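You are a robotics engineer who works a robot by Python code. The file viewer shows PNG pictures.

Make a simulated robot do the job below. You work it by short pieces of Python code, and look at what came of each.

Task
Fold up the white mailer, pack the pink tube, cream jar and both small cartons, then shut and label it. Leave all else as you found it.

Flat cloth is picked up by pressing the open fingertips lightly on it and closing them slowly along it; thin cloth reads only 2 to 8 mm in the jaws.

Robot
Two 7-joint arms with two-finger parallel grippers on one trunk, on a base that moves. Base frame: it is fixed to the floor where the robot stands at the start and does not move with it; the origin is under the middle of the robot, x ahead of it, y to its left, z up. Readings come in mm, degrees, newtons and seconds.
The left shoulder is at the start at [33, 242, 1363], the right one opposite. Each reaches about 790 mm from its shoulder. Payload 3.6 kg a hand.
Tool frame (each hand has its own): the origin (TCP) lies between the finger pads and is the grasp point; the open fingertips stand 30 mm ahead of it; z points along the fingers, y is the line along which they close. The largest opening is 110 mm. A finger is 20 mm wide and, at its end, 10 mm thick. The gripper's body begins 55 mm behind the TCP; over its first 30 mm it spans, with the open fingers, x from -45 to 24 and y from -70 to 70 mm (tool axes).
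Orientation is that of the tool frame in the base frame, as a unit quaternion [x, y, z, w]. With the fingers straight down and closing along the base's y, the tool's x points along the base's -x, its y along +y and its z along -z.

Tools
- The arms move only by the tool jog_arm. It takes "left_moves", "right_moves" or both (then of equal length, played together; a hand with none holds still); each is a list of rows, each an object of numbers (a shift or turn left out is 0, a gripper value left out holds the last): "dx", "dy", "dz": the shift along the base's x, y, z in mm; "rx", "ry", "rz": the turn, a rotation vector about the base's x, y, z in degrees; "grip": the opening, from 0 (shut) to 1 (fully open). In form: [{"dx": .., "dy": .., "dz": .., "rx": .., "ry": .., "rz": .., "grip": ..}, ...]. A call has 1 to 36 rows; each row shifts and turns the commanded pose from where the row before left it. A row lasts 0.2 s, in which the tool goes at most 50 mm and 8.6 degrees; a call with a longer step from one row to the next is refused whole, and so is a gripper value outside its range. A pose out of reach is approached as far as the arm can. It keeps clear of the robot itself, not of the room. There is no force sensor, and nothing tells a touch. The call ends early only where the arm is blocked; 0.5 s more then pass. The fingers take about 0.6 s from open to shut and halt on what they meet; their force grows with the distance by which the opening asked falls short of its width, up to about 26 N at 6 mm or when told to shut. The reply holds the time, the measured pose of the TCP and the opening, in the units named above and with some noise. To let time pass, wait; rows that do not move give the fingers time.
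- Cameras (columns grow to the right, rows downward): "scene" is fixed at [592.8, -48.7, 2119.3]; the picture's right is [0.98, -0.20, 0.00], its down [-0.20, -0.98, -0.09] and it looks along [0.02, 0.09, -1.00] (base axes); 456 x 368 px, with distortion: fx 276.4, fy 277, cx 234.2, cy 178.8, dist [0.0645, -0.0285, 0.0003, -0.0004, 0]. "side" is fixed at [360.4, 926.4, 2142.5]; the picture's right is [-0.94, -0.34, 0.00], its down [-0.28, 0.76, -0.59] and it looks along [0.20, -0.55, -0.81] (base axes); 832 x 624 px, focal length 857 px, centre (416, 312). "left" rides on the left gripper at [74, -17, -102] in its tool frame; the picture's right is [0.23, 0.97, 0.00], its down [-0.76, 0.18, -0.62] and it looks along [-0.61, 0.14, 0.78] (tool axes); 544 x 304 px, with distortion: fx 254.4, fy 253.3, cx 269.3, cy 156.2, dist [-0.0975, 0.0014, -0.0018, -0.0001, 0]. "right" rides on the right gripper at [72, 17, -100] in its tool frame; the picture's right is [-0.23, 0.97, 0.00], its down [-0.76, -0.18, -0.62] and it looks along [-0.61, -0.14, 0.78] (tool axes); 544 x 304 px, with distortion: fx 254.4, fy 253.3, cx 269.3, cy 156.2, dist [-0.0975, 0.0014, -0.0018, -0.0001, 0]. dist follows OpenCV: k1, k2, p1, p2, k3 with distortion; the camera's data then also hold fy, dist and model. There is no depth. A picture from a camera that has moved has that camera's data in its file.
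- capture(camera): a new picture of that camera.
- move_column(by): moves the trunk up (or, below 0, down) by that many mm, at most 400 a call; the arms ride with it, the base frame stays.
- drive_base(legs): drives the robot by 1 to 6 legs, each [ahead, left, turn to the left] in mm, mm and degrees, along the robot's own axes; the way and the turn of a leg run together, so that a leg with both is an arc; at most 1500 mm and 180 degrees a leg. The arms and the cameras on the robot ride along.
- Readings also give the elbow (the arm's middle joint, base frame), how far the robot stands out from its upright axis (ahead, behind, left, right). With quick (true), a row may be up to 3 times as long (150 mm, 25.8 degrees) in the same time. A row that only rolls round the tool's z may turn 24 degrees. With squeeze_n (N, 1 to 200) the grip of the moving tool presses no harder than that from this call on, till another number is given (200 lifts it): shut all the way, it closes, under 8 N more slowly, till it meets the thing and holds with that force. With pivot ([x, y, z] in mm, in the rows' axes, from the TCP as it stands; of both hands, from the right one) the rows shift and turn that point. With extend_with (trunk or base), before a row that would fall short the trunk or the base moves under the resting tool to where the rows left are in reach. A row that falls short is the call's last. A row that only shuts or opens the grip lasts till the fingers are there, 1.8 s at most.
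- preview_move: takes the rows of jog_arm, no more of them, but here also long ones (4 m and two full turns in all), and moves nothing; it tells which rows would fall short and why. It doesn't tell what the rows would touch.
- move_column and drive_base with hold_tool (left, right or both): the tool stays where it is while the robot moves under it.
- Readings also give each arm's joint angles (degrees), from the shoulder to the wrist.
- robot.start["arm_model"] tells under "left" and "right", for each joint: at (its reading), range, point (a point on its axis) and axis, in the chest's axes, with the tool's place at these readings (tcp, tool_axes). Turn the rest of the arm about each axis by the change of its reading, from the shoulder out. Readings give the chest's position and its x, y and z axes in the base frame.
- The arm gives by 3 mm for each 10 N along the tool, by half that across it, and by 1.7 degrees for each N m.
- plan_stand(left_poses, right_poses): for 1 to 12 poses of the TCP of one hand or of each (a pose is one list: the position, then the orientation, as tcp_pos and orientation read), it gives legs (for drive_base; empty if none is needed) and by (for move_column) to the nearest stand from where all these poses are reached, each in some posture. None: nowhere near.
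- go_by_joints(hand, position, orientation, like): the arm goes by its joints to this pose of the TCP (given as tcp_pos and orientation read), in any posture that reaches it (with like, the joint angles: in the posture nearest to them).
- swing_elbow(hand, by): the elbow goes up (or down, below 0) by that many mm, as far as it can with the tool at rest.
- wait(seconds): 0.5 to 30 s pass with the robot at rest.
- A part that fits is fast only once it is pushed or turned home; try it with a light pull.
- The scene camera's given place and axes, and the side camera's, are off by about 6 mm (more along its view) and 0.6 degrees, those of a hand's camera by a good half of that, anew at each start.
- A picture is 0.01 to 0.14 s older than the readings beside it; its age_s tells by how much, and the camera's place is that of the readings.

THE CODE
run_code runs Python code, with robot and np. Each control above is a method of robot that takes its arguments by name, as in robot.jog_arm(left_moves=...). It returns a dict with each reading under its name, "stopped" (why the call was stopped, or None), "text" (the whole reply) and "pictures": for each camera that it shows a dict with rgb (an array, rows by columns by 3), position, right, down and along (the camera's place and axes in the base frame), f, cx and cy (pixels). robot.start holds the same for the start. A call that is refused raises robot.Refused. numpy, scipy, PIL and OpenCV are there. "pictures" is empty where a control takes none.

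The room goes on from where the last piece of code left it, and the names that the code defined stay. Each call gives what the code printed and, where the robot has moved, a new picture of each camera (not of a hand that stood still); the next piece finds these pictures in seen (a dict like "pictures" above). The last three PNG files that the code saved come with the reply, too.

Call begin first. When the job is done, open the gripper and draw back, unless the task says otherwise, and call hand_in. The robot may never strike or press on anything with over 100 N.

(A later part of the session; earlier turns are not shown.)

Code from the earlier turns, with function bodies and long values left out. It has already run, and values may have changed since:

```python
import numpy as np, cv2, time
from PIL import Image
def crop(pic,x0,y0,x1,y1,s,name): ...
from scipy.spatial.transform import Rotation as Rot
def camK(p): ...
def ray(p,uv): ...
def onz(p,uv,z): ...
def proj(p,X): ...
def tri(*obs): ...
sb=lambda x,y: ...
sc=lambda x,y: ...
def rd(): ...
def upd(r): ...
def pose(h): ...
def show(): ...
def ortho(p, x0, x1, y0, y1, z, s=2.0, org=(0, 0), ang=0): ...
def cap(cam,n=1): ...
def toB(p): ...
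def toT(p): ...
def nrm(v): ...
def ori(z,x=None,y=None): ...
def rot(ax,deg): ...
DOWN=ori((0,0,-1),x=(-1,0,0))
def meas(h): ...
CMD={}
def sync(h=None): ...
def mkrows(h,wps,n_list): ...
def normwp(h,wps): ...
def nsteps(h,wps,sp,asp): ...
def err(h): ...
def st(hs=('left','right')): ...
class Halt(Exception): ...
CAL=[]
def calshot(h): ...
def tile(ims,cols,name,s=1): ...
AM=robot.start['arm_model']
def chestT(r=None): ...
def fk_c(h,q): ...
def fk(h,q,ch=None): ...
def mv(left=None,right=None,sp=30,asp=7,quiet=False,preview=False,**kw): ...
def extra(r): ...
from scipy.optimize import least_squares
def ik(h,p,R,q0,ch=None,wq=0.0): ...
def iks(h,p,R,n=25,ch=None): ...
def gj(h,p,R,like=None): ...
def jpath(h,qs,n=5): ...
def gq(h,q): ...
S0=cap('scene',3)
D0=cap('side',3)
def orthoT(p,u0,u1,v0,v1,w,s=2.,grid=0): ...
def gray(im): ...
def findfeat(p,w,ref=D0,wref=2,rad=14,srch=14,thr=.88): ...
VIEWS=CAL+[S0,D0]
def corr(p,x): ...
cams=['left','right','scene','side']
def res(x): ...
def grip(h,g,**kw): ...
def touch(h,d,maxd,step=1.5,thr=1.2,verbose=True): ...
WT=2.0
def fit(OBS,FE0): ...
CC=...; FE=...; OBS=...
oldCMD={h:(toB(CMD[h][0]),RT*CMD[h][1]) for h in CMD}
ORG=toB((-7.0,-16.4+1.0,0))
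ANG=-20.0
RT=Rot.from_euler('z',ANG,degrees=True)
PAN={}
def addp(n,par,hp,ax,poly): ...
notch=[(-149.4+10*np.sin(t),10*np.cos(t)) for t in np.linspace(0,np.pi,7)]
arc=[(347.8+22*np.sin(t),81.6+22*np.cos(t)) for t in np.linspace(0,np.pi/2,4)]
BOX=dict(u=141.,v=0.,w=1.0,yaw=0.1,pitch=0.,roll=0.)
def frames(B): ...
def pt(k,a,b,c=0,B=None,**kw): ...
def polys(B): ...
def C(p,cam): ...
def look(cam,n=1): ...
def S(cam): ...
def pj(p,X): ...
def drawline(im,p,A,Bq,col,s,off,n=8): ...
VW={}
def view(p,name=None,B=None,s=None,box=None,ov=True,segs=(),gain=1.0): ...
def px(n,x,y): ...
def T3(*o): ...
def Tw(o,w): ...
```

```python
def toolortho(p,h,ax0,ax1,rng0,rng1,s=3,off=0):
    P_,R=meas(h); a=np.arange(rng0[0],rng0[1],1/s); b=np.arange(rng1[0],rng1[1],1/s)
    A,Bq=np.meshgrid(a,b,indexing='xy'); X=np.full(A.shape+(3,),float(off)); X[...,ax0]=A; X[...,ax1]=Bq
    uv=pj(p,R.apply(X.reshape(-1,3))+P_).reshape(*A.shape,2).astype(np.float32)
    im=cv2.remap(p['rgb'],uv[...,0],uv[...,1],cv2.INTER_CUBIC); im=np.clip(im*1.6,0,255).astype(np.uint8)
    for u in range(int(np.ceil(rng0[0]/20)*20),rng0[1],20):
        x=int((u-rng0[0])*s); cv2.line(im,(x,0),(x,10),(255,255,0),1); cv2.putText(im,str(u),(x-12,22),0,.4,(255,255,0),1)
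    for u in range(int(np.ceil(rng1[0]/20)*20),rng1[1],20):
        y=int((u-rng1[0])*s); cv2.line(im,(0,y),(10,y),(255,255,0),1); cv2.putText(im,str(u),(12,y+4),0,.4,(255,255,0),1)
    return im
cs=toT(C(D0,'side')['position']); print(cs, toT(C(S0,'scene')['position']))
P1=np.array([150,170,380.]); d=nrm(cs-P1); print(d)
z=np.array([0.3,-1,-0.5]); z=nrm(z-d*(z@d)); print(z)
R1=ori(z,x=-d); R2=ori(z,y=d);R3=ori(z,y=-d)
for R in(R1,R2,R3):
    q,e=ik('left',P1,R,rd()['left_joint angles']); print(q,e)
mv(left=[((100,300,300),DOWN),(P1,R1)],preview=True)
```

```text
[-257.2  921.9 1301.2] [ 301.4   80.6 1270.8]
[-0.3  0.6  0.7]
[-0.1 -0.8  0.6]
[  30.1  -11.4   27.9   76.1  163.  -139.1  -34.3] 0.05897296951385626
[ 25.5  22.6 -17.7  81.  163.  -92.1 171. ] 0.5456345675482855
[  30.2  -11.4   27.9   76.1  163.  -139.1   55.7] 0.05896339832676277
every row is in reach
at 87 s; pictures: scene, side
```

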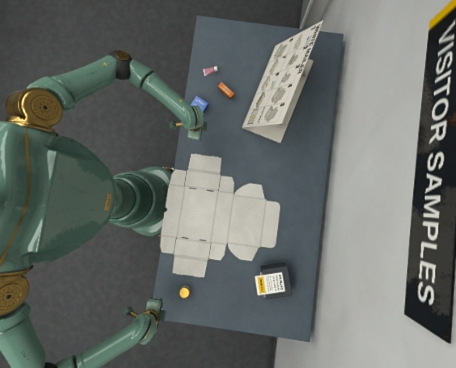

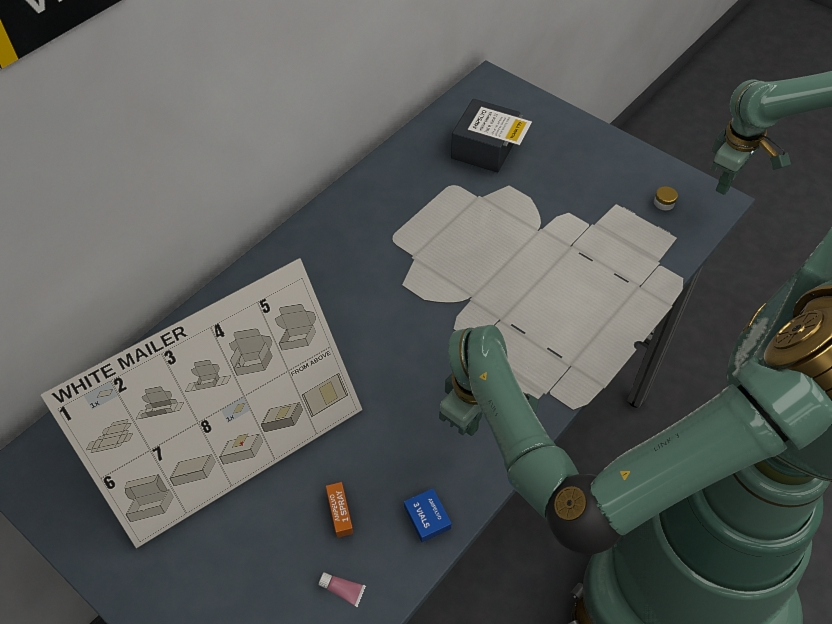

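```python
P1=np.array([270,260,520.]); d=nrm(cs-P1)
z=np.array([1,-0.3,-0.1]); z=nrm(z-d*(z@d)); print(z)
R1=ori(z,x=-d); R2=ori(z,y=d)
mv(left=[((100,300,300),DOWN),((150,280,420),rot('v',-45)*DOWN),(P1,R1)])
A1=toolortho(look('side',2),'left',1,2,(-110,110),(-220,50),3)
grip('left',110)
A2=toolortho(look('side',2),'left',1,2,(-110,110),(-220,50),3)
grip('left',0)
mv(left=[(P1,R2)])
A3=toolortho(look('side',2),'left',0,2,(-110,110),(-220,50),3)
tile([A1,A2,A3],3,'a.png')
```

```text
[0.9 0.1 0.5]
left tcp [270.7 260.8 518.6] tip [296.8 264.8 532.8] err [ 0.7  0.8 -1.4] [-0.2  0.2  0.2] open 0.0 q [34, 26, -27, 111, -40, -49, 122] elb [-97. 380. 285.]
left tcp [271.4 261.1 518.9] tip [297.5 265.1 533.3] err [ 1.4  1.1 -1.1] [-0.2 -0.1  0.2] open 0.0 q [49, 41, -51, 111, -32, -69, 56] elb [-77. 445. 358.]
at 98 s; pictures: scene, left, side, a.png
```

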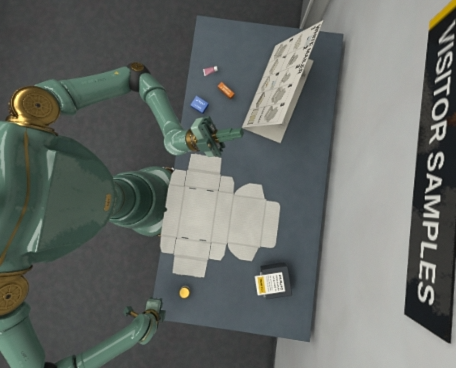

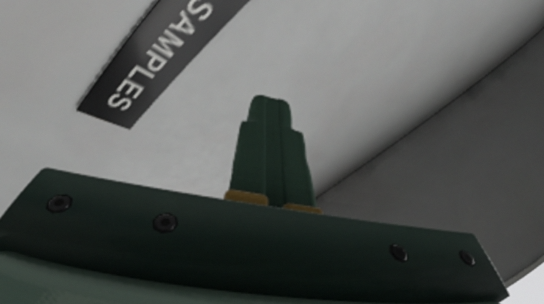

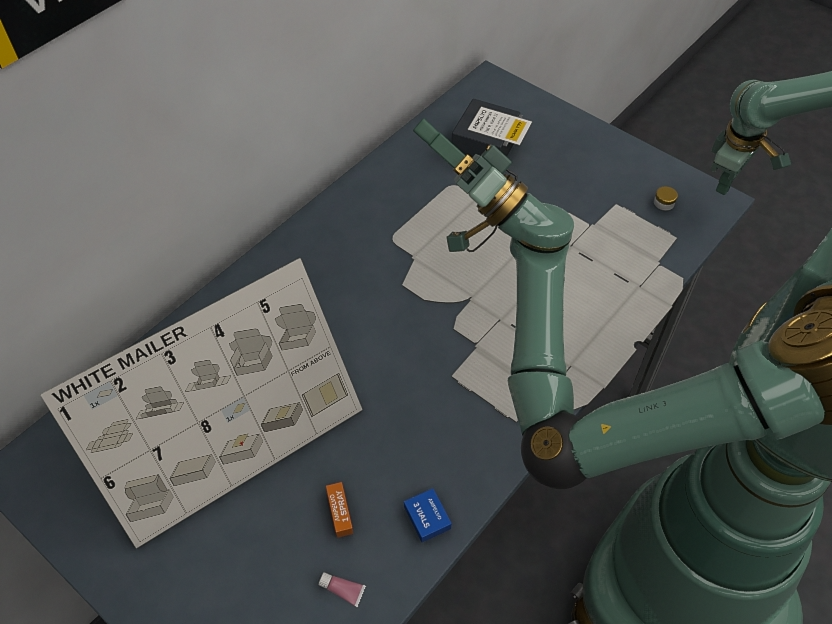

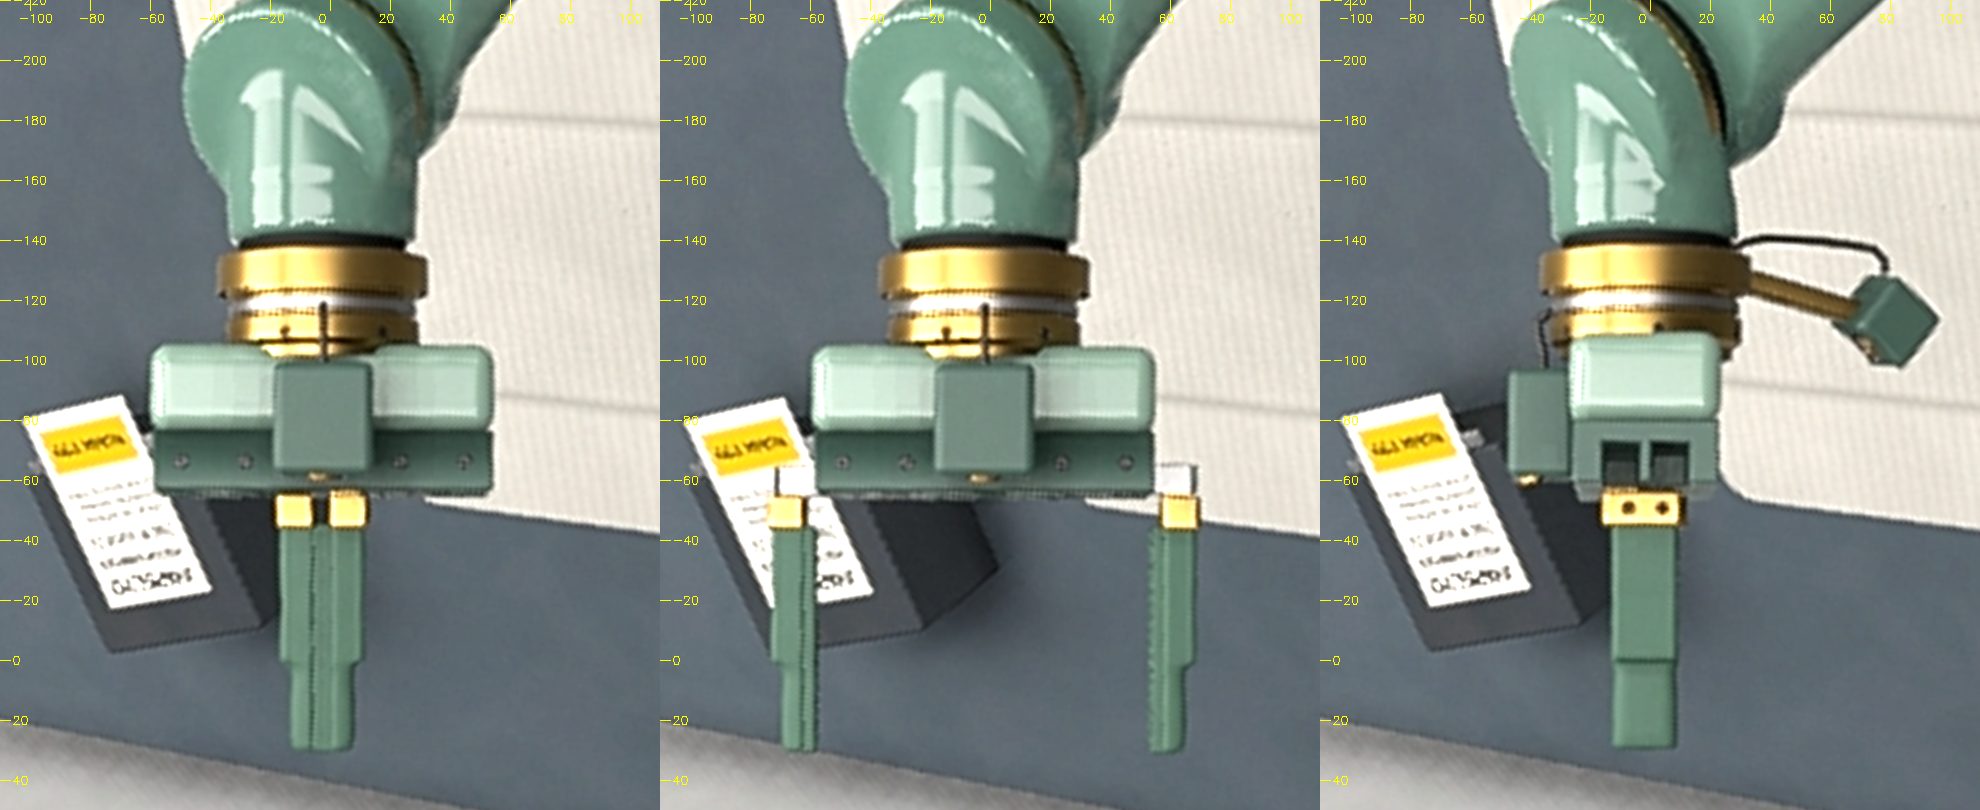

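```python
mv(left=[(P1,R1),((150,280,420),rot('v',-45)*DOWN),((80,300,280),DOWN)],right=[((40,-385,150),),((40,-350,280),),((80,-300,280),DOWN)])
r=upd(robot.move_column(by=-70)); sync(); st(); print(r['chest position'],r['chest axes'],toT(r['chest position']),r['stands out'])
def gboxes(h,g):
    o=g/2; cy=-17 if h=='left' else 17
    return {'tip+':((-10,10),(o,o+10),(0,30)),'tip-':((-10,10),(-o-10,-o),(0,30)),
     'fin+':((-10,10),(o,o+13.5),(-44,0)),'fin-':((-10,10),(-o-13.5,-o),(-44,0)),
     'blk+':((-14,14),(o,o+15),(-65,-44)),'blk-':((-14,14),(-o-15,-o),(-65,-44)),
     'body':((-24,24),(-57,57),(-105,-55)),'mot':((-45,-24),(-17,17),(-98,-59)),'flange':((-35,35),(-35,35),(-150,-105)),
     'wrist':((-46,46),(-46,46),(-232,-150)),'cam':((60,98),(cy-20,cy+20),(-130,-95)),'rod':((35,62),(cy/2-14,cy/2+14),(-142,-112))}
def panelpts(B,step=4):
    Fm=frames(B); out={}
    for k,P in PAN.items():
        if 'pts' not in P:
            pl=P['poly'][:,:2]; lo,hi=pl.min(0),pl.max(0)
            G=np.stack(np.meshgrid(np.arange(lo[0],hi[0],step),np.arange(lo[1],hi[1],step)),-1).reshape(-1,2)
            G=np.array([g for g in G if cv2.pointPolygonTest(pl.astype(np.float32),(float(g[0]),float(g[1])),False)>=0])
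            E=np.vstack([np.linspace(pl[i],pl[(i+1)%len(pl)],int(np.linalg.norm(pl[i]-pl[(i+1)%len(pl)])/2)+2) for i in range(len(pl))])
            A=np.vstack([G,E]); P['pts']=np.c_[A,np.zeros(len(A))]
        out[k]=P['pts']@Fm[k][0].T+Fm[k][1]
    return out
def boxdist(X,b):
    b=np.array(b,float); c=b.mean(1); e=(b[:,1]-b[:,0])/2; q=np.abs(X-c)-e
    return np.linalg.norm(np.maximum(q,0),axis=1)+np.minimum(q.max(1),0)
def gpts(h,p,R,g):
    out={}
    for n,b in gboxes(h,g).items():
        G=np.stack(np.meshgrid(*[np.linspace(lo,hi,max(2,int((hi-lo)/9)+1)) for lo,hi in b]),-1).reshape(-1,3); out[n]=R.apply(G)+p
    return out
def clear(h,p,R,g,B=None,lim=12,other=None,skip=()):
    B=B or BOX; PP=panelpts(B); out=[]; GB=gboxes(h,g)
    for k,X in PP.items():
        if k in skip: continue
        Y=R.inv().apply(X-p)
        for n,b in GB.items():
            d=boxdist(Y,b).min()
            if d<lim: out.append((round(float(d),1),n,k))
    G=gpts(h,p,R,g)
    for n,X in G.items():
        d=boxdist(X,((0,660),(-450,900),(-30,0))).min()
        if d<lim: out.append((round(float(d),1),n,'TABLE'))
    if other is not None:
        oh='left' if h=='right' else 'right'; op,oR,og=other
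        for n,X in G.items():
            Y=oR.inv().apply(X-op)
            for m,b in gboxes(oh,og).items():
                d=boxdist(Y,b).min()
                if d<lim+12: out.append((round(float(d),1),n,'O:'+m))
    return sorted(out)
def tipat(t,R,g=None,off=(0,0,30)): return (np.array(t,float)-R.apply(off),R,g)
def chk(h,wps,n=3):
    q=np.array(rd()[h+'_joint angles']); p0,R0=CMD[h]; lo,hi=np.array(AM[h]['range']).T
    for p,R,g in normwp(h,wps):
        for s in np.linspace(0,1,n+1)[1:]:
            q,e=ik(h,p0+(p-p0)*s,Rot.from_rotvec((R*R0.inv()).as_rotvec()*s)*R0,q)
        p0,R0=p,R
        print(p.round(),'e',round(e,3),q.round().astype(int).tolist(),'marg',round(np.min(np.minimum(q-lo,hi-q))),'elb',fk(h,q)[2][3].round())
```

```text
left tcp [ 80.2 300.3 279.3] tip [ 80.2 300.3 249.3] err [ 0.2  0.3 -0.7] [-0.1 -0.1 -0. ] open 0.0 q [56, 58, -54, 119, 121, -128, 98] elb [-117.  509.  419.]
right tcp [  81.2 -299.6  279.6] tip [  81.3 -299.5  249.6] err [ 1.2  0.4 -0.4] [ 0.2 -0.2  0.2] open 0.0 q [57, 65, -56, 118, 120, -121, 90] elb [-129. -496.  437.]
left tcp [ 80.  300.7 209.3] tip [ 80.1 300.8 179.3] err [0. 0. 0.] [0. 0. 0.] open 0.0 q [74, 63, -75, 121, 118, -113, 93] elb [-104.  521.  394.]
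right tcp [  80.  -300.4  211.4] tip [  80.1 -300.3  181.4] err [0. 0. 0.] [0. 0. 0.] open 0.0 q [69, 68, -69, 121, 118, -113, 88] elb [-122. -509.  391.]
[24.1, 83.0, 1295.7] [[0.9408, -0.3322, -0.068], [0.3329, 0.943, 0.0], [0.0641, -0.0227, 0.9977]] [-278.2   13.2  445.7] [440.0, 289.0, 577.0, 593.0]
at 106 s; pictures: scene, right, left, side
```

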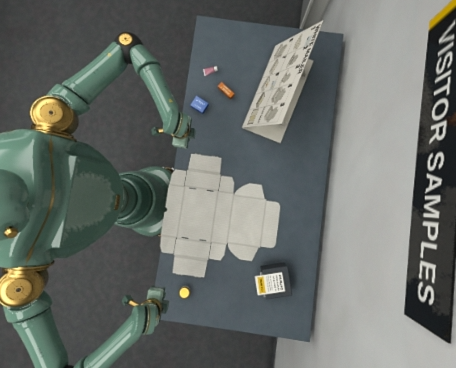

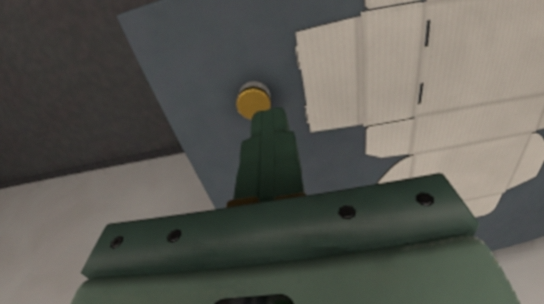

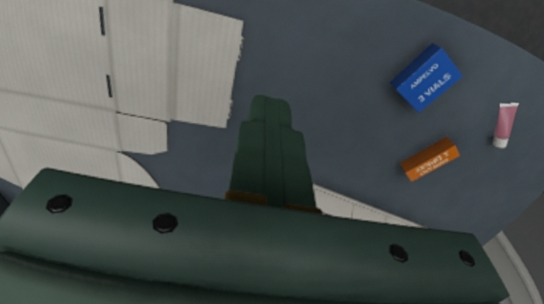

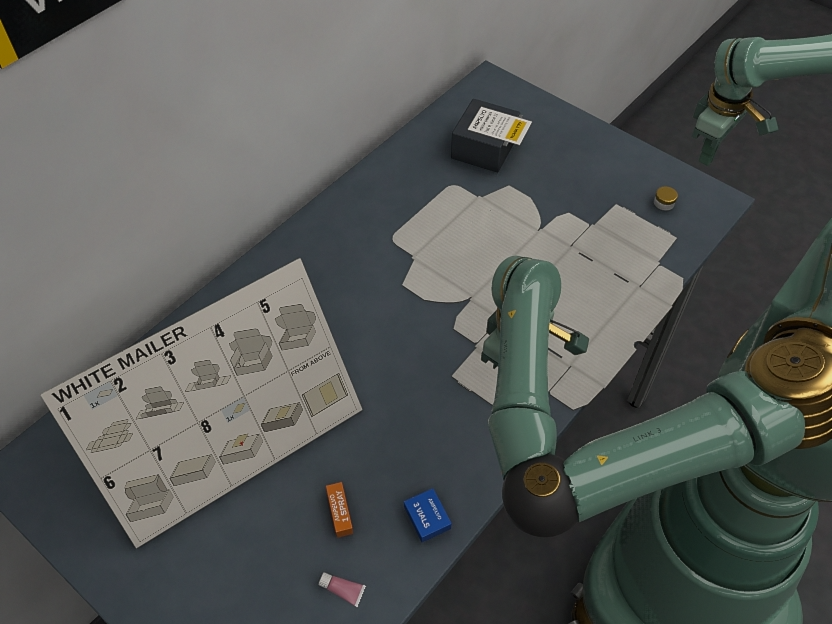

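```python
mv(left=[tipat((181,20,120),DOWN,90),tipat((181,20,10),DOWN,90)])
touch('left',(0,0,-1),14,1.5,1.8)
mv(left=[(CMD['left'][0]+[-40,0,0],)],sp=10)
BOX['u']-=40
view(look('side'),'a.png');view(look('left'),'b.png')
```

```text
left tcp [181.9  21.5  38.8] tip [181.8  21.6   8.8] err [ 0.9  1.5 -1.2] [0.2 0.  0.1] open 89.5 q [64, 4, -83, 62, 91, -97, 88] elb [ 15. 249. 291.]
left touch -1.2 [(-7.6, -0.9), (-5.8, -1.2), (-5.3, -0.2), (-3.7, -0.3), (-3.5, 1.0)]
left tcp [140.4  20.   32.6] tip [140.4  19.9   2.6] err [-0.6 -0.   0.1] [-0.1 -0.1  0.1] open 89.6 q [62, 8, -86, 74, 90, -98, 97] elb [  6. 269. 278.]
at 114 s; pictures: scene, left, side, a.png, b.png
```

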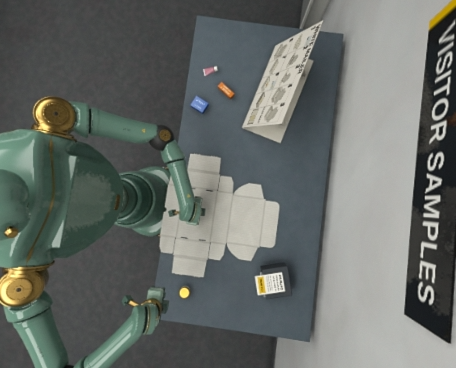

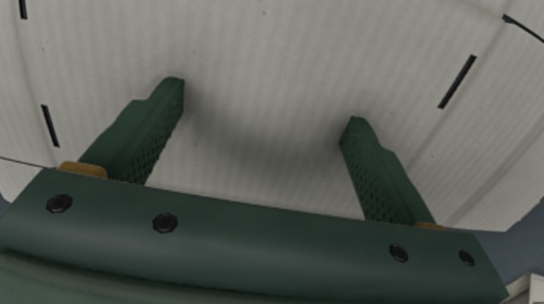

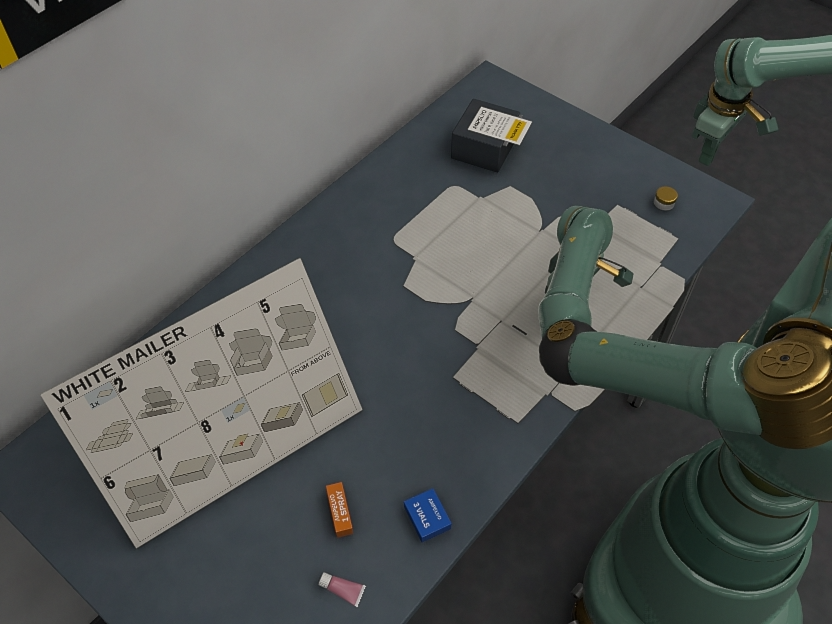

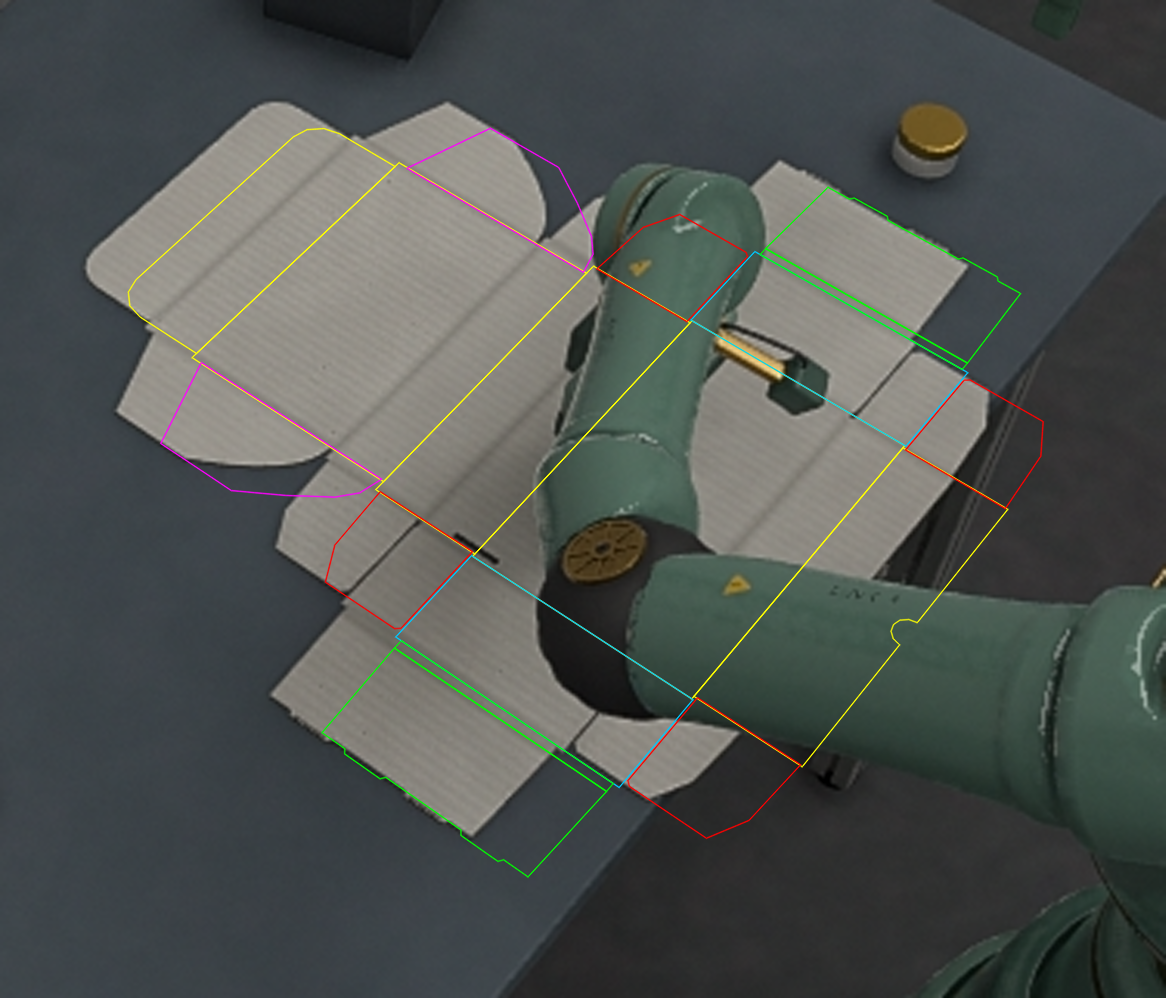

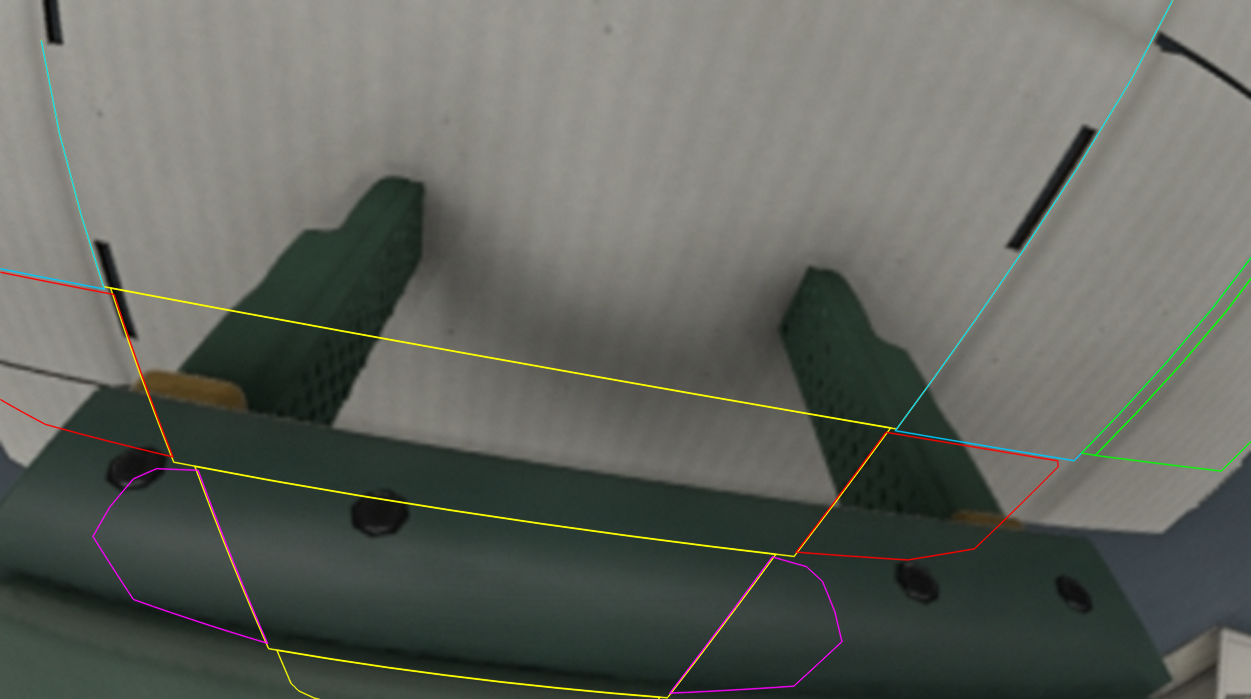

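```python
from scipy.ndimage import map_coordinates
EDG=[]
for k,P in PAN.items():
    pl=P['poly']; cen=pl.mean(0)
    for i in range(len(pl)):
        A,Bq=pl[i],pl[(i+1)%len(pl)]; L=np.linalg.norm(Bq-A)
        if L<12: continue
        n=max(2,int(L/7))
        for s in (np.arange(n)+.5)/n: EDG.append((k,A+(Bq-A)*s,(Bq-A)/L))
SLOT=[('base',np.array([sa*40.5+t,sb*112.3,0]),np.array([1.,0,0])) for sa in(1,-1) for sb in(1,-1) for t in(-10,0,10)]
EK=np.array([e[0] for e in EDG]);EP=np.array([e[1] for e in EDG]);ED=np.array([e[2] for e in EDG])
def edgepts(B):
    Fm=frames(B); X=np.zeros_like(EP);D=np.zeros_like(EP)
    for k in PAN:
        m=EK==k; X[m]=EP[m]@Fm[k][0].T+Fm[k][1]; D[m]=ED[m]@Fm[k][0].T
    return X,D
def visible(B,X,c):
    Fm=frames(B); vis=np.ones(len(X),bool)
    from matplotlib.path import Path
    for k,P in PAN.items():
        R,t=Fm[k]; cl=(c-t)@R; Xl=(X-t)@R
        s=cl[2]/(cl[2]-Xl[:,2]+1e-9); I=cl+(Xl-cl)*s[:,None]
        m=(s>0)&(s<1)&(np.abs(Xl[:,2])>2.0)
        if m.any():
            ins=np.array([cv2.pointPolygonTest(P['poly'][:,:2].astype(np.float32),(float(a),float(b)),True)>-1 for a,b in I[m,:2]])
            idx=np.where(m)[0]; vis[idx[ins]]=False
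    return vis
import inspect
def visible(B,X,c):
    Fm=frames(B); vis=np.ones(len(X),bool)
    for k,P in PAN.items():
        R,t=Fm[k]; cl=(c-t)@R; Xl=(X-t)@R
        s=cl[2]/(cl[2]-Xl[:,2]+1e-9); I=cl+(Xl-cl)*s[:,None]
        lo,hi=P['poly'].min(0)-2,P['poly'].max(0)+2
        m=(s>0)&(s<1)&(np.abs(Xl[:,2])>2.0)&(I[:,0]>lo[0])&(I[:,0]<hi[0])&(I[:,1]>lo[1])&(I[:,1]<hi[1])
        if m.any():
            pl=P['poly'][:,:2].astype(np.float32)
            ins=np.array([cv2.pointPolygonTest(pl,(float(a),float(b)),True)>-1 for a,b in I[m,:2]])
            idx=np.where(m)[0]; vis[idx[ins]]=False
    return vis
def prep(p):
    if '_g' not in p:
        f=cv2.GaussianBlur(p['rgb'].astype(np.float32),(0,0),.7); p['_g']=f.mean(2)
        r,g,b=f[...,0],f[...,1],f[...,2]
        bad=((g-(r+b)/2>0.07*g+1)&(g>r*1.08))|((r-b)>0.35*r+5)
        p['_bad']=cv2.dilate(cv2.morphologyEx(bad.astype(np.uint8),cv2.MORPH_OPEN,np.ones((2,2),np.uint8)),np.ones((5,5),np.uint8))
def fitbox(pics,free,B=None,srch=(10,6,3,2),verbose=True,prior=1/40):
    B=dict(B or BOX); B0=dict(B)
    for rad in srch:
        M=[]; X,D=edgepts(B)
        for p in pics:
            prep(p); H,W=p['_g'].shape; c=toT(p['position'])
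            Yc=(toB(X)-p['position'])@np.array([p['right'],p['down'],p['along']]).T
            ok=(Yc[:,2]>25)&(np.linalg.norm(Yc[:,:2],axis=1)<1.5*Yc[:,2])&visible(B,X,c)
            uv=pj(p,X); d=pj(p,X+D)-uv; dl=np.linalg.norm(d,axis=1); d/=dl[:,None]+1e-9; n=np.c_[-d[:,1],d[:,0]]
            sc=p['f']/np.maximum(Yc[:,2],25)
            ok&=(uv[:,0]>4)&(uv[:,0]<W-4)&(uv[:,1]>4)&(uv[:,1]<H-4)&(dl>0.15*sc)
            idx=np.where(ok)[0]
            if not len(idx): continue
            rp=np.maximum(1.5,rad*sc[idx]); ts=np.linspace(-1,1,31)[None]*rp[:,None]
            Q=uv[idx,None]+n[idx,None]*ts[...,None]
            smp=lambda Q,im,o=1: map_coordinates(im,[Q[...,1],Q[...,0]],order=o,mode='nearest')
            a=smp(Q+n[idx,None]*.8,p['_g']); b=smp(Q-n[idx,None]*.8,p['_g']); G=np.abs(a-b)
            G2=G*(1-.3*np.abs(np.linspace(-1,1,31)))[None]; j=G2.argmax(1); ar=np.arange(len(idx)); Qm=Q[ar,j]
            good=(G[ar,j]>5)&(j>0)&(j<30)&(smp(Qm,p['_bad'],0)==0)&(np.maximum(a,b)[ar,j]>70)
            wt=np.minimum(1,G[ar,j]/20)/np.maximum(1,sc[idx]*.8)
            M.append((p,idx[good],Qm[good],n[idx][good],wt[good]))
        def res(x):
            X,_=edgepts(dict(B,**dict(zip(free,x))))
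            return np.concatenate([((pj(p,X[i])-Q)*n).sum(1)*w for p,i,Q,n,w in M if len(i)]+[(x-np.array([B0[k] for k in free]))*prior])
        s=least_squares(res,np.array([B[k] for k in free],float),loss='cauchy',f_scale=max(.6,rad/6),max_nfev=12)
        B.update(dict(zip(free,map(float,s.x))))
    if verbose:
        cnt={k:int(sum((EK[i]==k).sum() for p,i,*_ in M)) for k in PAN}
        print('fit',{k:(round(B[k],1),cnt[k]) if k in cnt else round(B[k],1) for k in free},'med',round(float(np.median(np.abs(s.fun))),2))
    return B
BOX['u']=138; BOX['w']=2.
t=time.time();BOX=fitbox([S('side'),S('scene'),S('left')],['u','v','yaw']);print(time.time()-t)
mv(left=[tipat((141,20,8),DOWN),tipat((178,20,8),DOWN),tipat((178,20,-0.5),DOWN)],sp=15)
mv(left=[(CMD['left'][0]+[-40,0,0],)],sp=10)
BOX['u']-=40
PS=[look('side'),look('scene'),look('left')]
BOX=fitbox(PS,['u','v','yaw'])
view(PS[0],'a.png')
```

```text
fit {'u': 139.3, 'v': 0.3, 'yaw': 0.0} med 0.31
0.6790461540222168
left tcp [178.5  19.7  33. ] tip [178.5  19.6   3. ] err [ 0.5 -0.3  3.5] [-0.1 -0.  -0. ] open 89.4 q [64, 3, -83, 62, 90, -96, 88] elb [ 11. 246. 287.]
left tcp [139.5  18.1  33. ] tip [139.7  18.    3. ] err [ 1.5 -1.9  3.5] [-0.1 -0.4  0.1] open 89.4 q [62, 8, -85, 74, 89, -98, 97] elb [  6. 269. 280.]
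fit {'u': 116.6, 'v': -0.1, 'yaw': 0.0} med 0.33
at 116 s; pictures: scene, side, a.png
```

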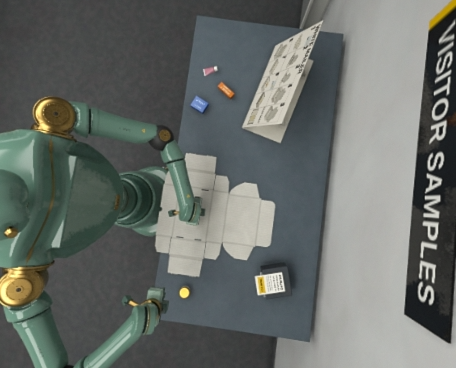

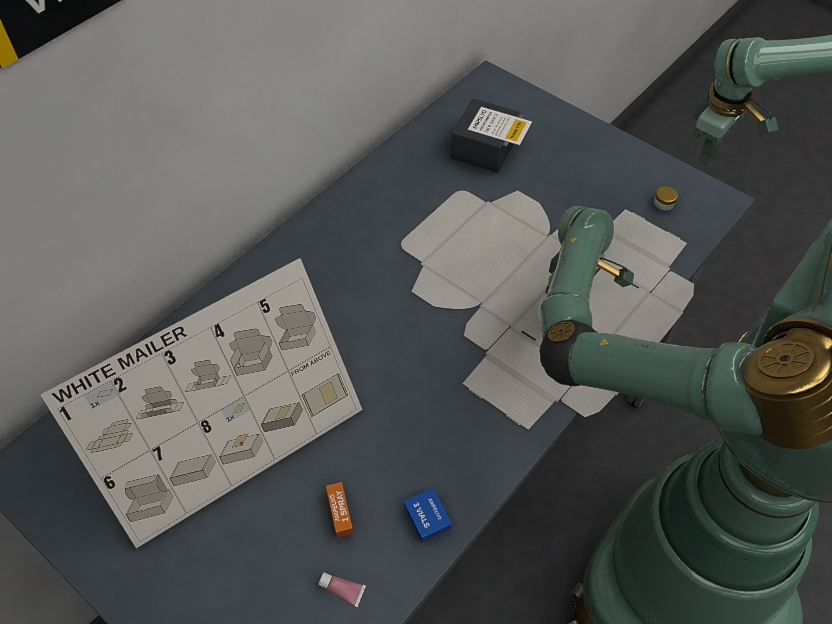

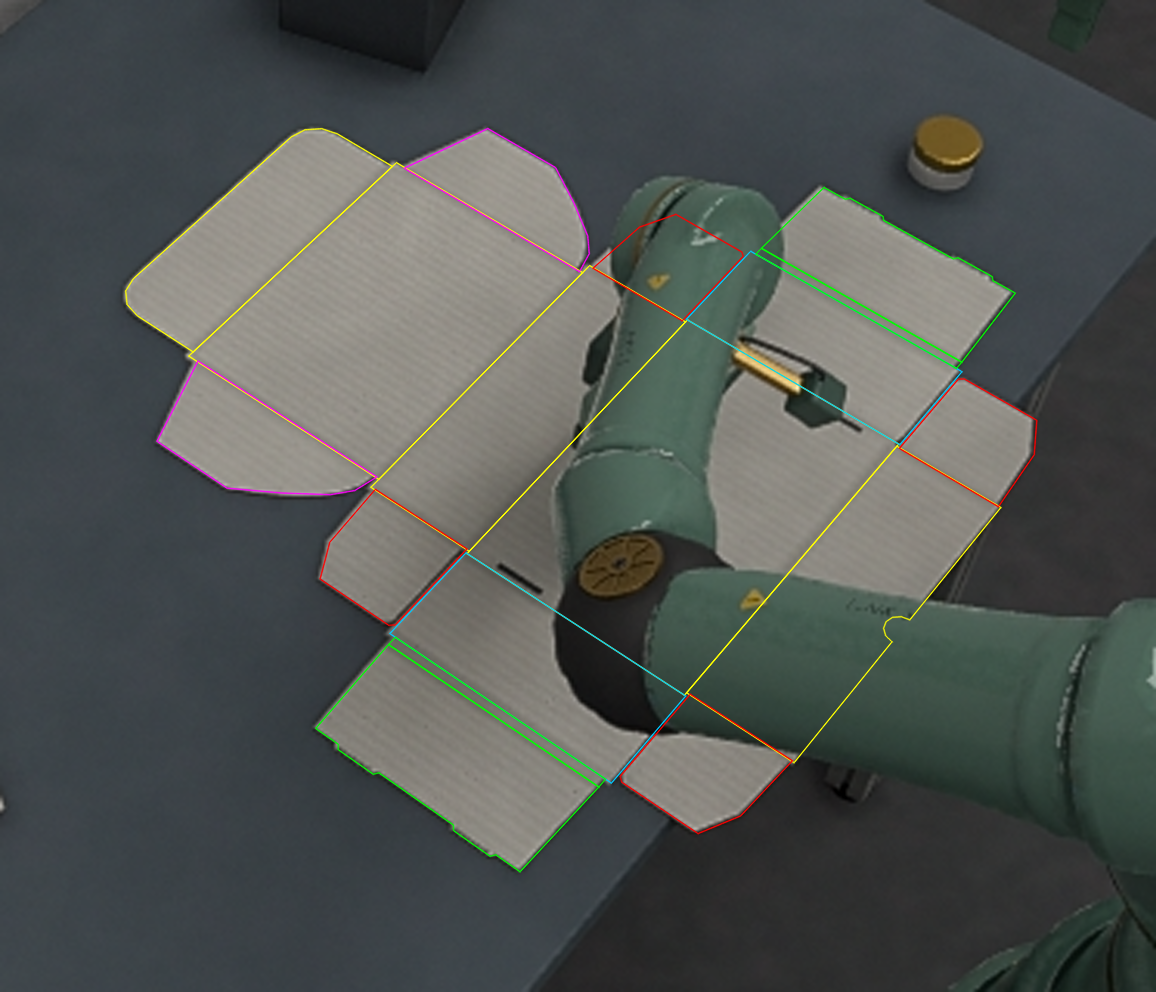

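```python
BOX['w']=1.5; TH=3.0
def tdir(yaw,pitch):
    return np.array([np.cos(np.radians(yaw))*np.cos(np.radians(pitch)),np.sin(np.radians(yaw))*np.cos(np.radians(pitch)),-np.sin(np.radians(pitch))])
def oyp(yaw,pitch,roll=0):
    # fingers point along yaw, pitched down by pitch; roll 0: camera on the low/near side, jaws level
    return rot('w',yaw)*rot('v',pitch-90)*DOWN*rot('w',roll)
def pushpose(h,k,a,b,R,B,side=-1,g=0,gap=0.,parts=('tip+','tip-','fin+','fin-'),off=(0,0,30),ks=None):
    # tip centre over panel point (a,b); backed off along the panel's normal until it just touches
    Fm=frames(B); Rp,t=Fm[k]; n=Rp[:,2]*side; X0=Rp@np.array([a,b,0.])+t; PP=panelpts(B); X=np.vstack([PP[j] for j in (ks or [k])]); GB=gboxes(h,g)
    d=90.
    while d>-15:
        p=X0+n*d-R.apply(off); Y=R.inv().apply(X-p); m=min(boxdist(Y,GB[q]).min() for q in parts)-TH/2-gap
        if m<0.15: break
        d-=max(m*.9,.1)
    return (p,R,g)
LH=tipat((170,40,-0.5),DOWN,90)
RF=oyp(35,40)
WP=[]
for th in(-8,0,15,30,45,60,75,90,105,120,135,150):
    B=dict(BOX,F=th); r_=59 if th<20 else 55
    w=pushpose('right','F',-77.2-r_,-70,RF,B); WP.append((th,w))
    print(th,(w[0]+RF.apply([0,0,30])).round(),clear('right',*w,B,10,other=LH))
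chk('right',[tipat((-90,-150,100),RF),tipat((-70,-90,-30),RF)]+[w for _,w in WP[::3]])
mv(right=[tipat((-70,-200,150),RF),tipat((-70,-90,-25),RF),WP[0][1]],preview=True)
```

```text
-8 [-13. -70. -51.] [(1.6, 'fin-', 'F'), (6.9, 'fin+', 'F')]
0 [-20. -70. -35.] [(1.6, 'fin-', 'F'), (7.1, 'fin+', 'F'), (8.5, 'tip-', 'TABLE'), (9.7, 'tip+', 'F'), (9.7, 'tip-', 'F')]
15 [-24. -70.  -9.] [(1.6, 'fin-', 'F'), (2.9, 'tip-', 'F'), (7.0, 'tip+', 'F'), (8.0, 'fin+', 'F')]
30 [-19. -70.  11.] [(1.6, 'fin-', 'F'), (2.5, 'tip-', 'F'), (6.5, 'tip+', 'F'), (9.2, 'fin+', 'F')]
45 [-10. -70.  30.] [(1.6, 'tip-', 'F'), (5.7, 'tip+', 'F'), (5.9, 'fin-', 'F')]
60 [ -0. -70.  42.] [(1.6, 'tip-', 'F'), (6.3, 'tip+', 'F')]
75 [ 12. -70.  51.] [(1.6, 'tip-', 'F'), (6.7, 'tip+', 'F')]
90 [ 28. -70.  56.] [(1.6, 'tip-', 'F'), (6.6, 'tip+', 'F')]
105 [ 44. -70.  57.] [(1.6, 'tip-', 'F'), (6.7, 'tip+', 'F')]
120 [ 61. -70.  53.] [(1.6, 'tip-', 'F'), (6.5, 'tip+', 'F')]
135 [ 74. -70.  45.] [(1.5, 'tip-', 'F'), (5.3, 'tip+', 'F')]
150 [ 83. -70.  35.] [(1.6, 'tip-', 'F'), (4.2, 'tip+', 'F')]
[-109. -163.  119.] e 0.322 [-17, 73, -60, 143, -27, -54, 86] marg 1 elb [-279. -521.  331.]
[ -89. -103.  -11.] e 0.0 [-9, 48, -65, 123, -27, -47, 76] marg 21 elb [-293. -443.  216.]
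[-32. -83. -32.] e 0.0 [1, 42, -66, 115, -18, -45, 71] marg 29 elb [-255. -417.  192.]
[-38. -83.  30.] e 0.0 [1, 46, -65, 129, -8, -56, 68] marg 15 elb [-253. -435.  206.]
[ -7. -83.  70.] e 0.0 [7, 47, -63, 134, 4, -63, 65] marg 10 elb [-226. -438.  210.]
[ 42. -83.  72.] e 0.0 [15, 45, -62, 129, 13, -61, 62] marg 15 elb [-193. -431.  211.]
right hand would fall short: row 4, 5, 6, 7, 8, 9 (row 4: joint 4 at its end (1 is at the shoulder); short by 18.0 mm and 5.0 degrees; another posture of the arm reaches the last pose; with extend_with the robot looks for a place from which the rows are in reach)
at 116 s; pictures: scene, side
```

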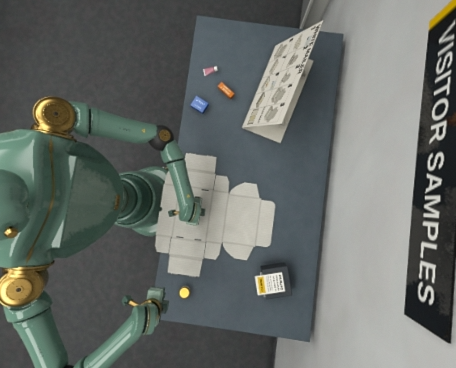

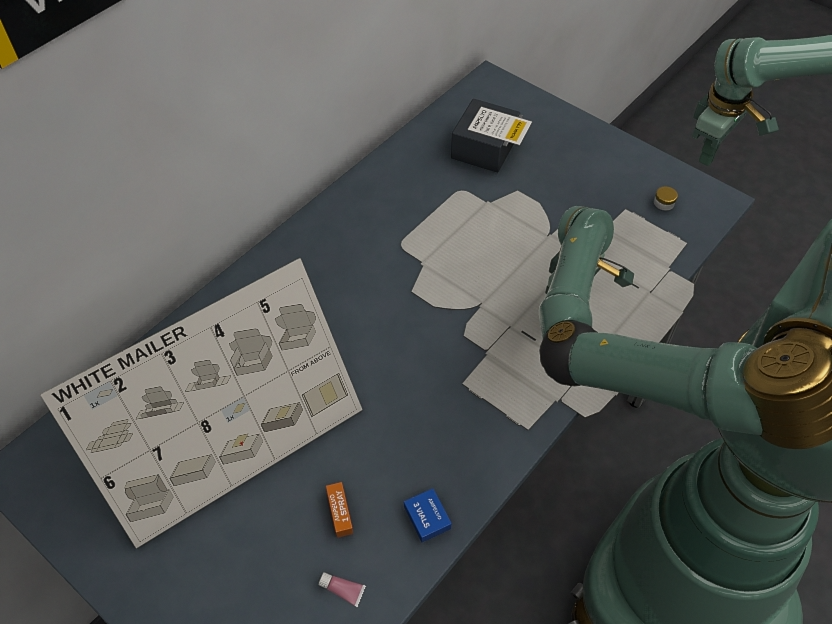

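```python
def pv(left=None,right=None):
    W={h:normwp(h,w) for h,w in(('left',left),('right',right)) if w}
    Ns=[nsteps(h,w,120,30) for h,w in W.items()]; N=np.max(np.array(Ns),0).tolist()
    if sum(N)>36: N=[1]*len(N)
    r=robot.preview_move(**{h+'_moves':mkrows(h,w,N)[0][:36] for h,w in W.items()}); return r['text']
def go(left=None,right=None,**kw):
    t=pv(left,right)
    if 'every row is in reach' not in t: raise Halt('preview: '+t)
    return mv(left,right,**kw)
mv(left=[tipat((140,20,12),DOWN),tipat((165,35,12),DOWN),tipat((165,35,0),DOWN)],sp=15)
LH=(CMD['left'][0],DOWN,90)
def Rf(th): return oyp(35,float(np.interp(th,[0,45,120],[22,25,42])))
WP={}
for th in range(-10,156,5):
    B=dict(BOX,F=th); WP[th]=pushpose('right','F',-77.2-float(np.interp(th,[0,30],[57,54])),-70,Rf(th),B)
for th in(-10,0,15,30,60,90,120,150): print(th,(WP[th][0]+WP[th][1].apply([0,0,30])).round(),clear('right',*WP[th],dict(BOX,F=th),10,other=LH))
go(right=[tipat((60,-300,130),oyp(35,55)),tipat((-50,-260,40),oyp(35,30)),tipat((-70,-200,-20),Rf(0)),tipat((-60,-95,-35),Rf(0)),WP[-10]])
view(look('right'),'a.png')
```

```text
left tcp [164.9  35.2  32.5] tip [165.   35.2   2.5] err [-0.1  0.2  2.5] [-0.1 -0.1 -0. ] open 89.8 q [63, 8, -84, 69, 90, -97, 91] elb [  9. 269. 282.]
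-10 [-12. -70. -37.] [(1.6, 'fin-', 'F'), (2.8, 'tip-', 'TABLE'), (4.8, 'fin+', 'F'), (5.5, 'tip+', 'F'), (5.5, 'tip-', 'F'), (8.6, 'tip+', 'TABLE')]
0 [-18. -70. -22.] [(1.6, 'fin-', 'F'), (3.3, 'tip-', 'F'), (5.0, 'tip+', 'F'), (5.6, 'fin+', 'F'), (8.7, 'tip-', 'TABLE')]
15 [-19. -70.  -2.] [(1.5, 'fin-', 'F'), (2.4, 'tip-', 'F'), (4.9, 'tip+', 'F'), (8.2, 'fin+', 'F')]
30 [-14. -70.  16.] [(1.6, 'tip-', 'F'), (2.6, 'fin-', 'F'), (4.3, 'tip+', 'F')]
60 [  0. -70.  41.] [(1.6, 'tip-', 'F'), (6.5, 'tip+', 'F')]
90 [ 28. -70.  55.] [(1.6, 'tip-', 'F'), (6.7, 'tip+', 'F')]
120 [ 60. -70.  52.] [(1.6, 'tip-', 'F'), (6.5, 'tip+', 'F')]
150 [ 83. -70.  35.] [(1.6, 'tip-', 'F'), (3.9, 'tip+', 'F')]
right tcp [-32.9 -86.  -26.3] tip [-10.2 -70.1 -37.6] err [ 1.5  0.2 -0.5] [-0.2  0.1 -0.1] open 0.0 q [29, 43, -108, 106, -51, -65, 130] elb [-161. -421.  213.]
at 122 s; pictures: scene, right, left, side, a.png
```

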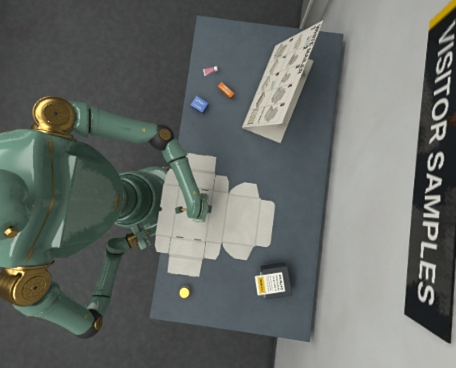

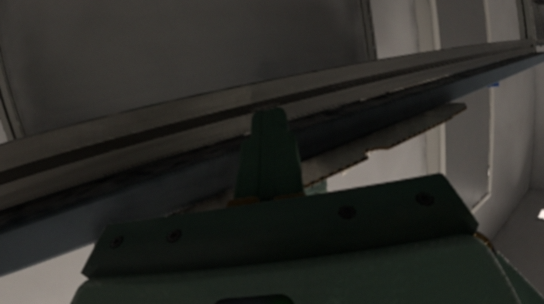

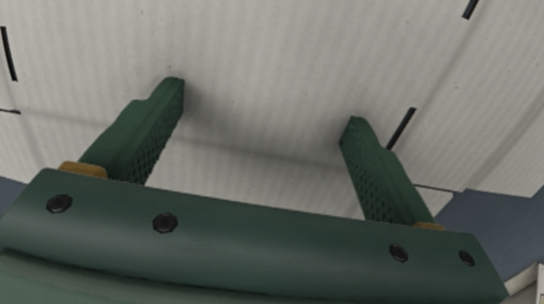

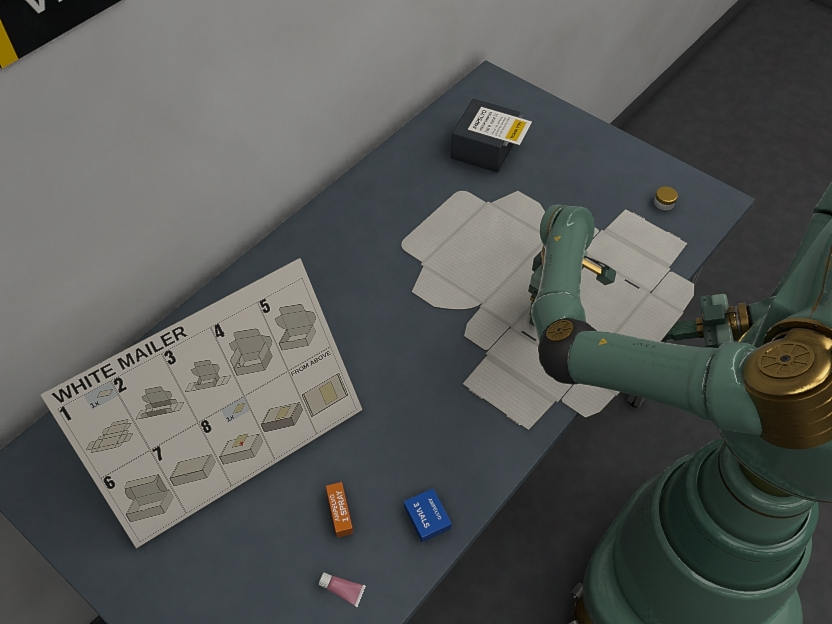

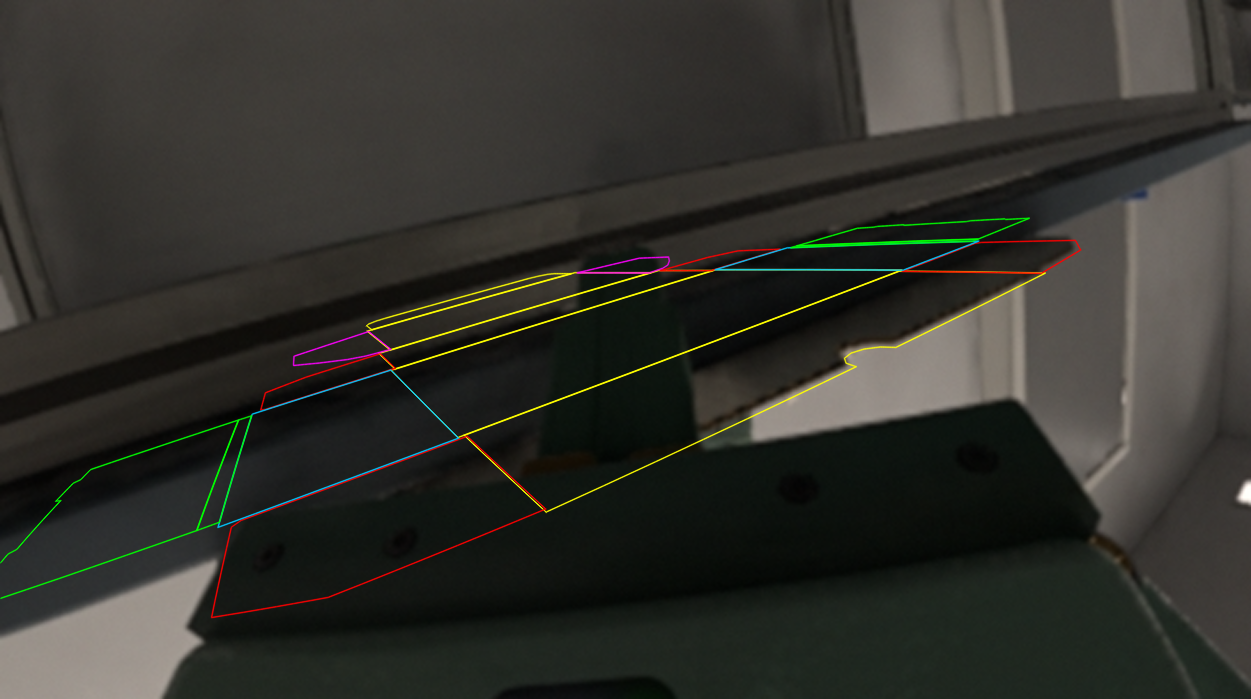

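```python
go(right=[WP[t] for t in range(0,61,10)],sp=12)
BOX['F']=60
PS=[look('side'),look('scene'),look('right'),look('left')]
BOX=fitbox(PS,['u','v','yaw','F','eFL','eFR']); view(PS[0],'a.png'); view(PS[2],'b.png'); st()
go(right=[WP[t] for t in range(50,-1,-10)],sp=12)
PS=[look('side'),look('scene'),look('right'),look('left')]
def scan(PS,k,angs,B=None,extra=()):
    # edge score along one angle
    B=B or BOX; sub=[k]; 
    for j,P in PAN.items():
        if P['par'] in sub: sub.append(j)
    m=np.isin(EK,sub); out=[]
    for a in angs:
        Bk=dict(B,**{k:a}); X,D=edgepts(Bk); X=X[m];D=D[m]; s=0
        for p in PS:
            prep(p); H,W=p['_g'].shape
            Yc=(toB(X)-p['position'])@np.array([p['right'],p['down'],p['along']]).T
            ok=(Yc[:,2]>25)&(np.linalg.norm(Yc[:,:2],axis=1)<1.5*Yc[:,2])&visible(Bk,X,toT(p['position']))
            uv=pj(p,X); d=pj(p,X+D)-uv; d/=np.linalg.norm(d,axis=1)[:,None]+1e-9; n=np.c_[-d[:,1],d[:,0]]
            ok&=(uv[:,0]>3)&(uv[:,0]<W-3)&(uv[:,1]>3)&(uv[:,1]<H-3)
            smp=lambda Q,im,o=1: map_coordinates(im,[Q[...,1],Q[...,0]],order=o,mode='nearest')
            a_,b_=smp(uv+1.5*n,p['_g']),smp(uv-1.5*n,p['_g'])
            s+=np.sum(np.minimum(np.abs(a_-b_),40)*ok*(smp(uv,p['_bad'],0)==0)*(np.maximum(a_,b_)>60))
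        out.append(s)
    out=np.array(out); return float(angs[int(out.argmax())])
BOX['F']=scan(PS,'F',np.arange(0,70,2)); BOX=fitbox(PS,['u','v','yaw','F','eFL','eFR'],srch=(5,3,2)); view(PS[0],'c.png')
```

```text
right tcp [-24.7 -87.8  53.9] tip [ -3.3 -72.7  39.4] err [-3.3 -2.5 -1.5] [-0.1  0.6 -0. ] open 0.0 q [37, 51, -107, 128, -27, -67, 110] elb [-142. -448.  253.]
fit {'u': 121.5, 'v': -2.2, 'yaw': 0.8, 'F': (60.0, 72), 'eFL': (1.8, 17), 'eFR': (1.4, 60)} med 0.27
left tcp [167.   35.9  36.9] tip [167.2  35.9   6.9] err [2.  0.9 6.9] [ 0.  -0.2  0.7] open 89.8 q [63, 8, -83, 69, 90, -97, 92] elb [ 11. 270. 285.]
right tcp [-24.7 -87.8  53.9] tip [ -3.3 -72.7  39.4] err [-3.3 -2.5 -1.5] [-0.1  0.6 -0. ] open 0.0 q [37, 51, -107, 128, -27, -67, 110] elb [-142. -448.  253.]
right tcp [-40.2 -86.  -12. ] tip [-17.4 -70.2 -23.4] err [ 0.2  0.1 -0.9] [-0.4  0.2 -0.1] open 0.0 q [28, 45, -108, 110, -49, -65, 127] elb [-160. -424.  219.]
fit {'u': 119.5, 'v': -1.0, 'yaw': 0.4, 'F': (8.7, 71), 'eFL': (0.8, 29), 'eFR': (2.0, 73)} med 0.29
at 127 s; pictures: scene, right, side, a.png, b.png, c.png
```

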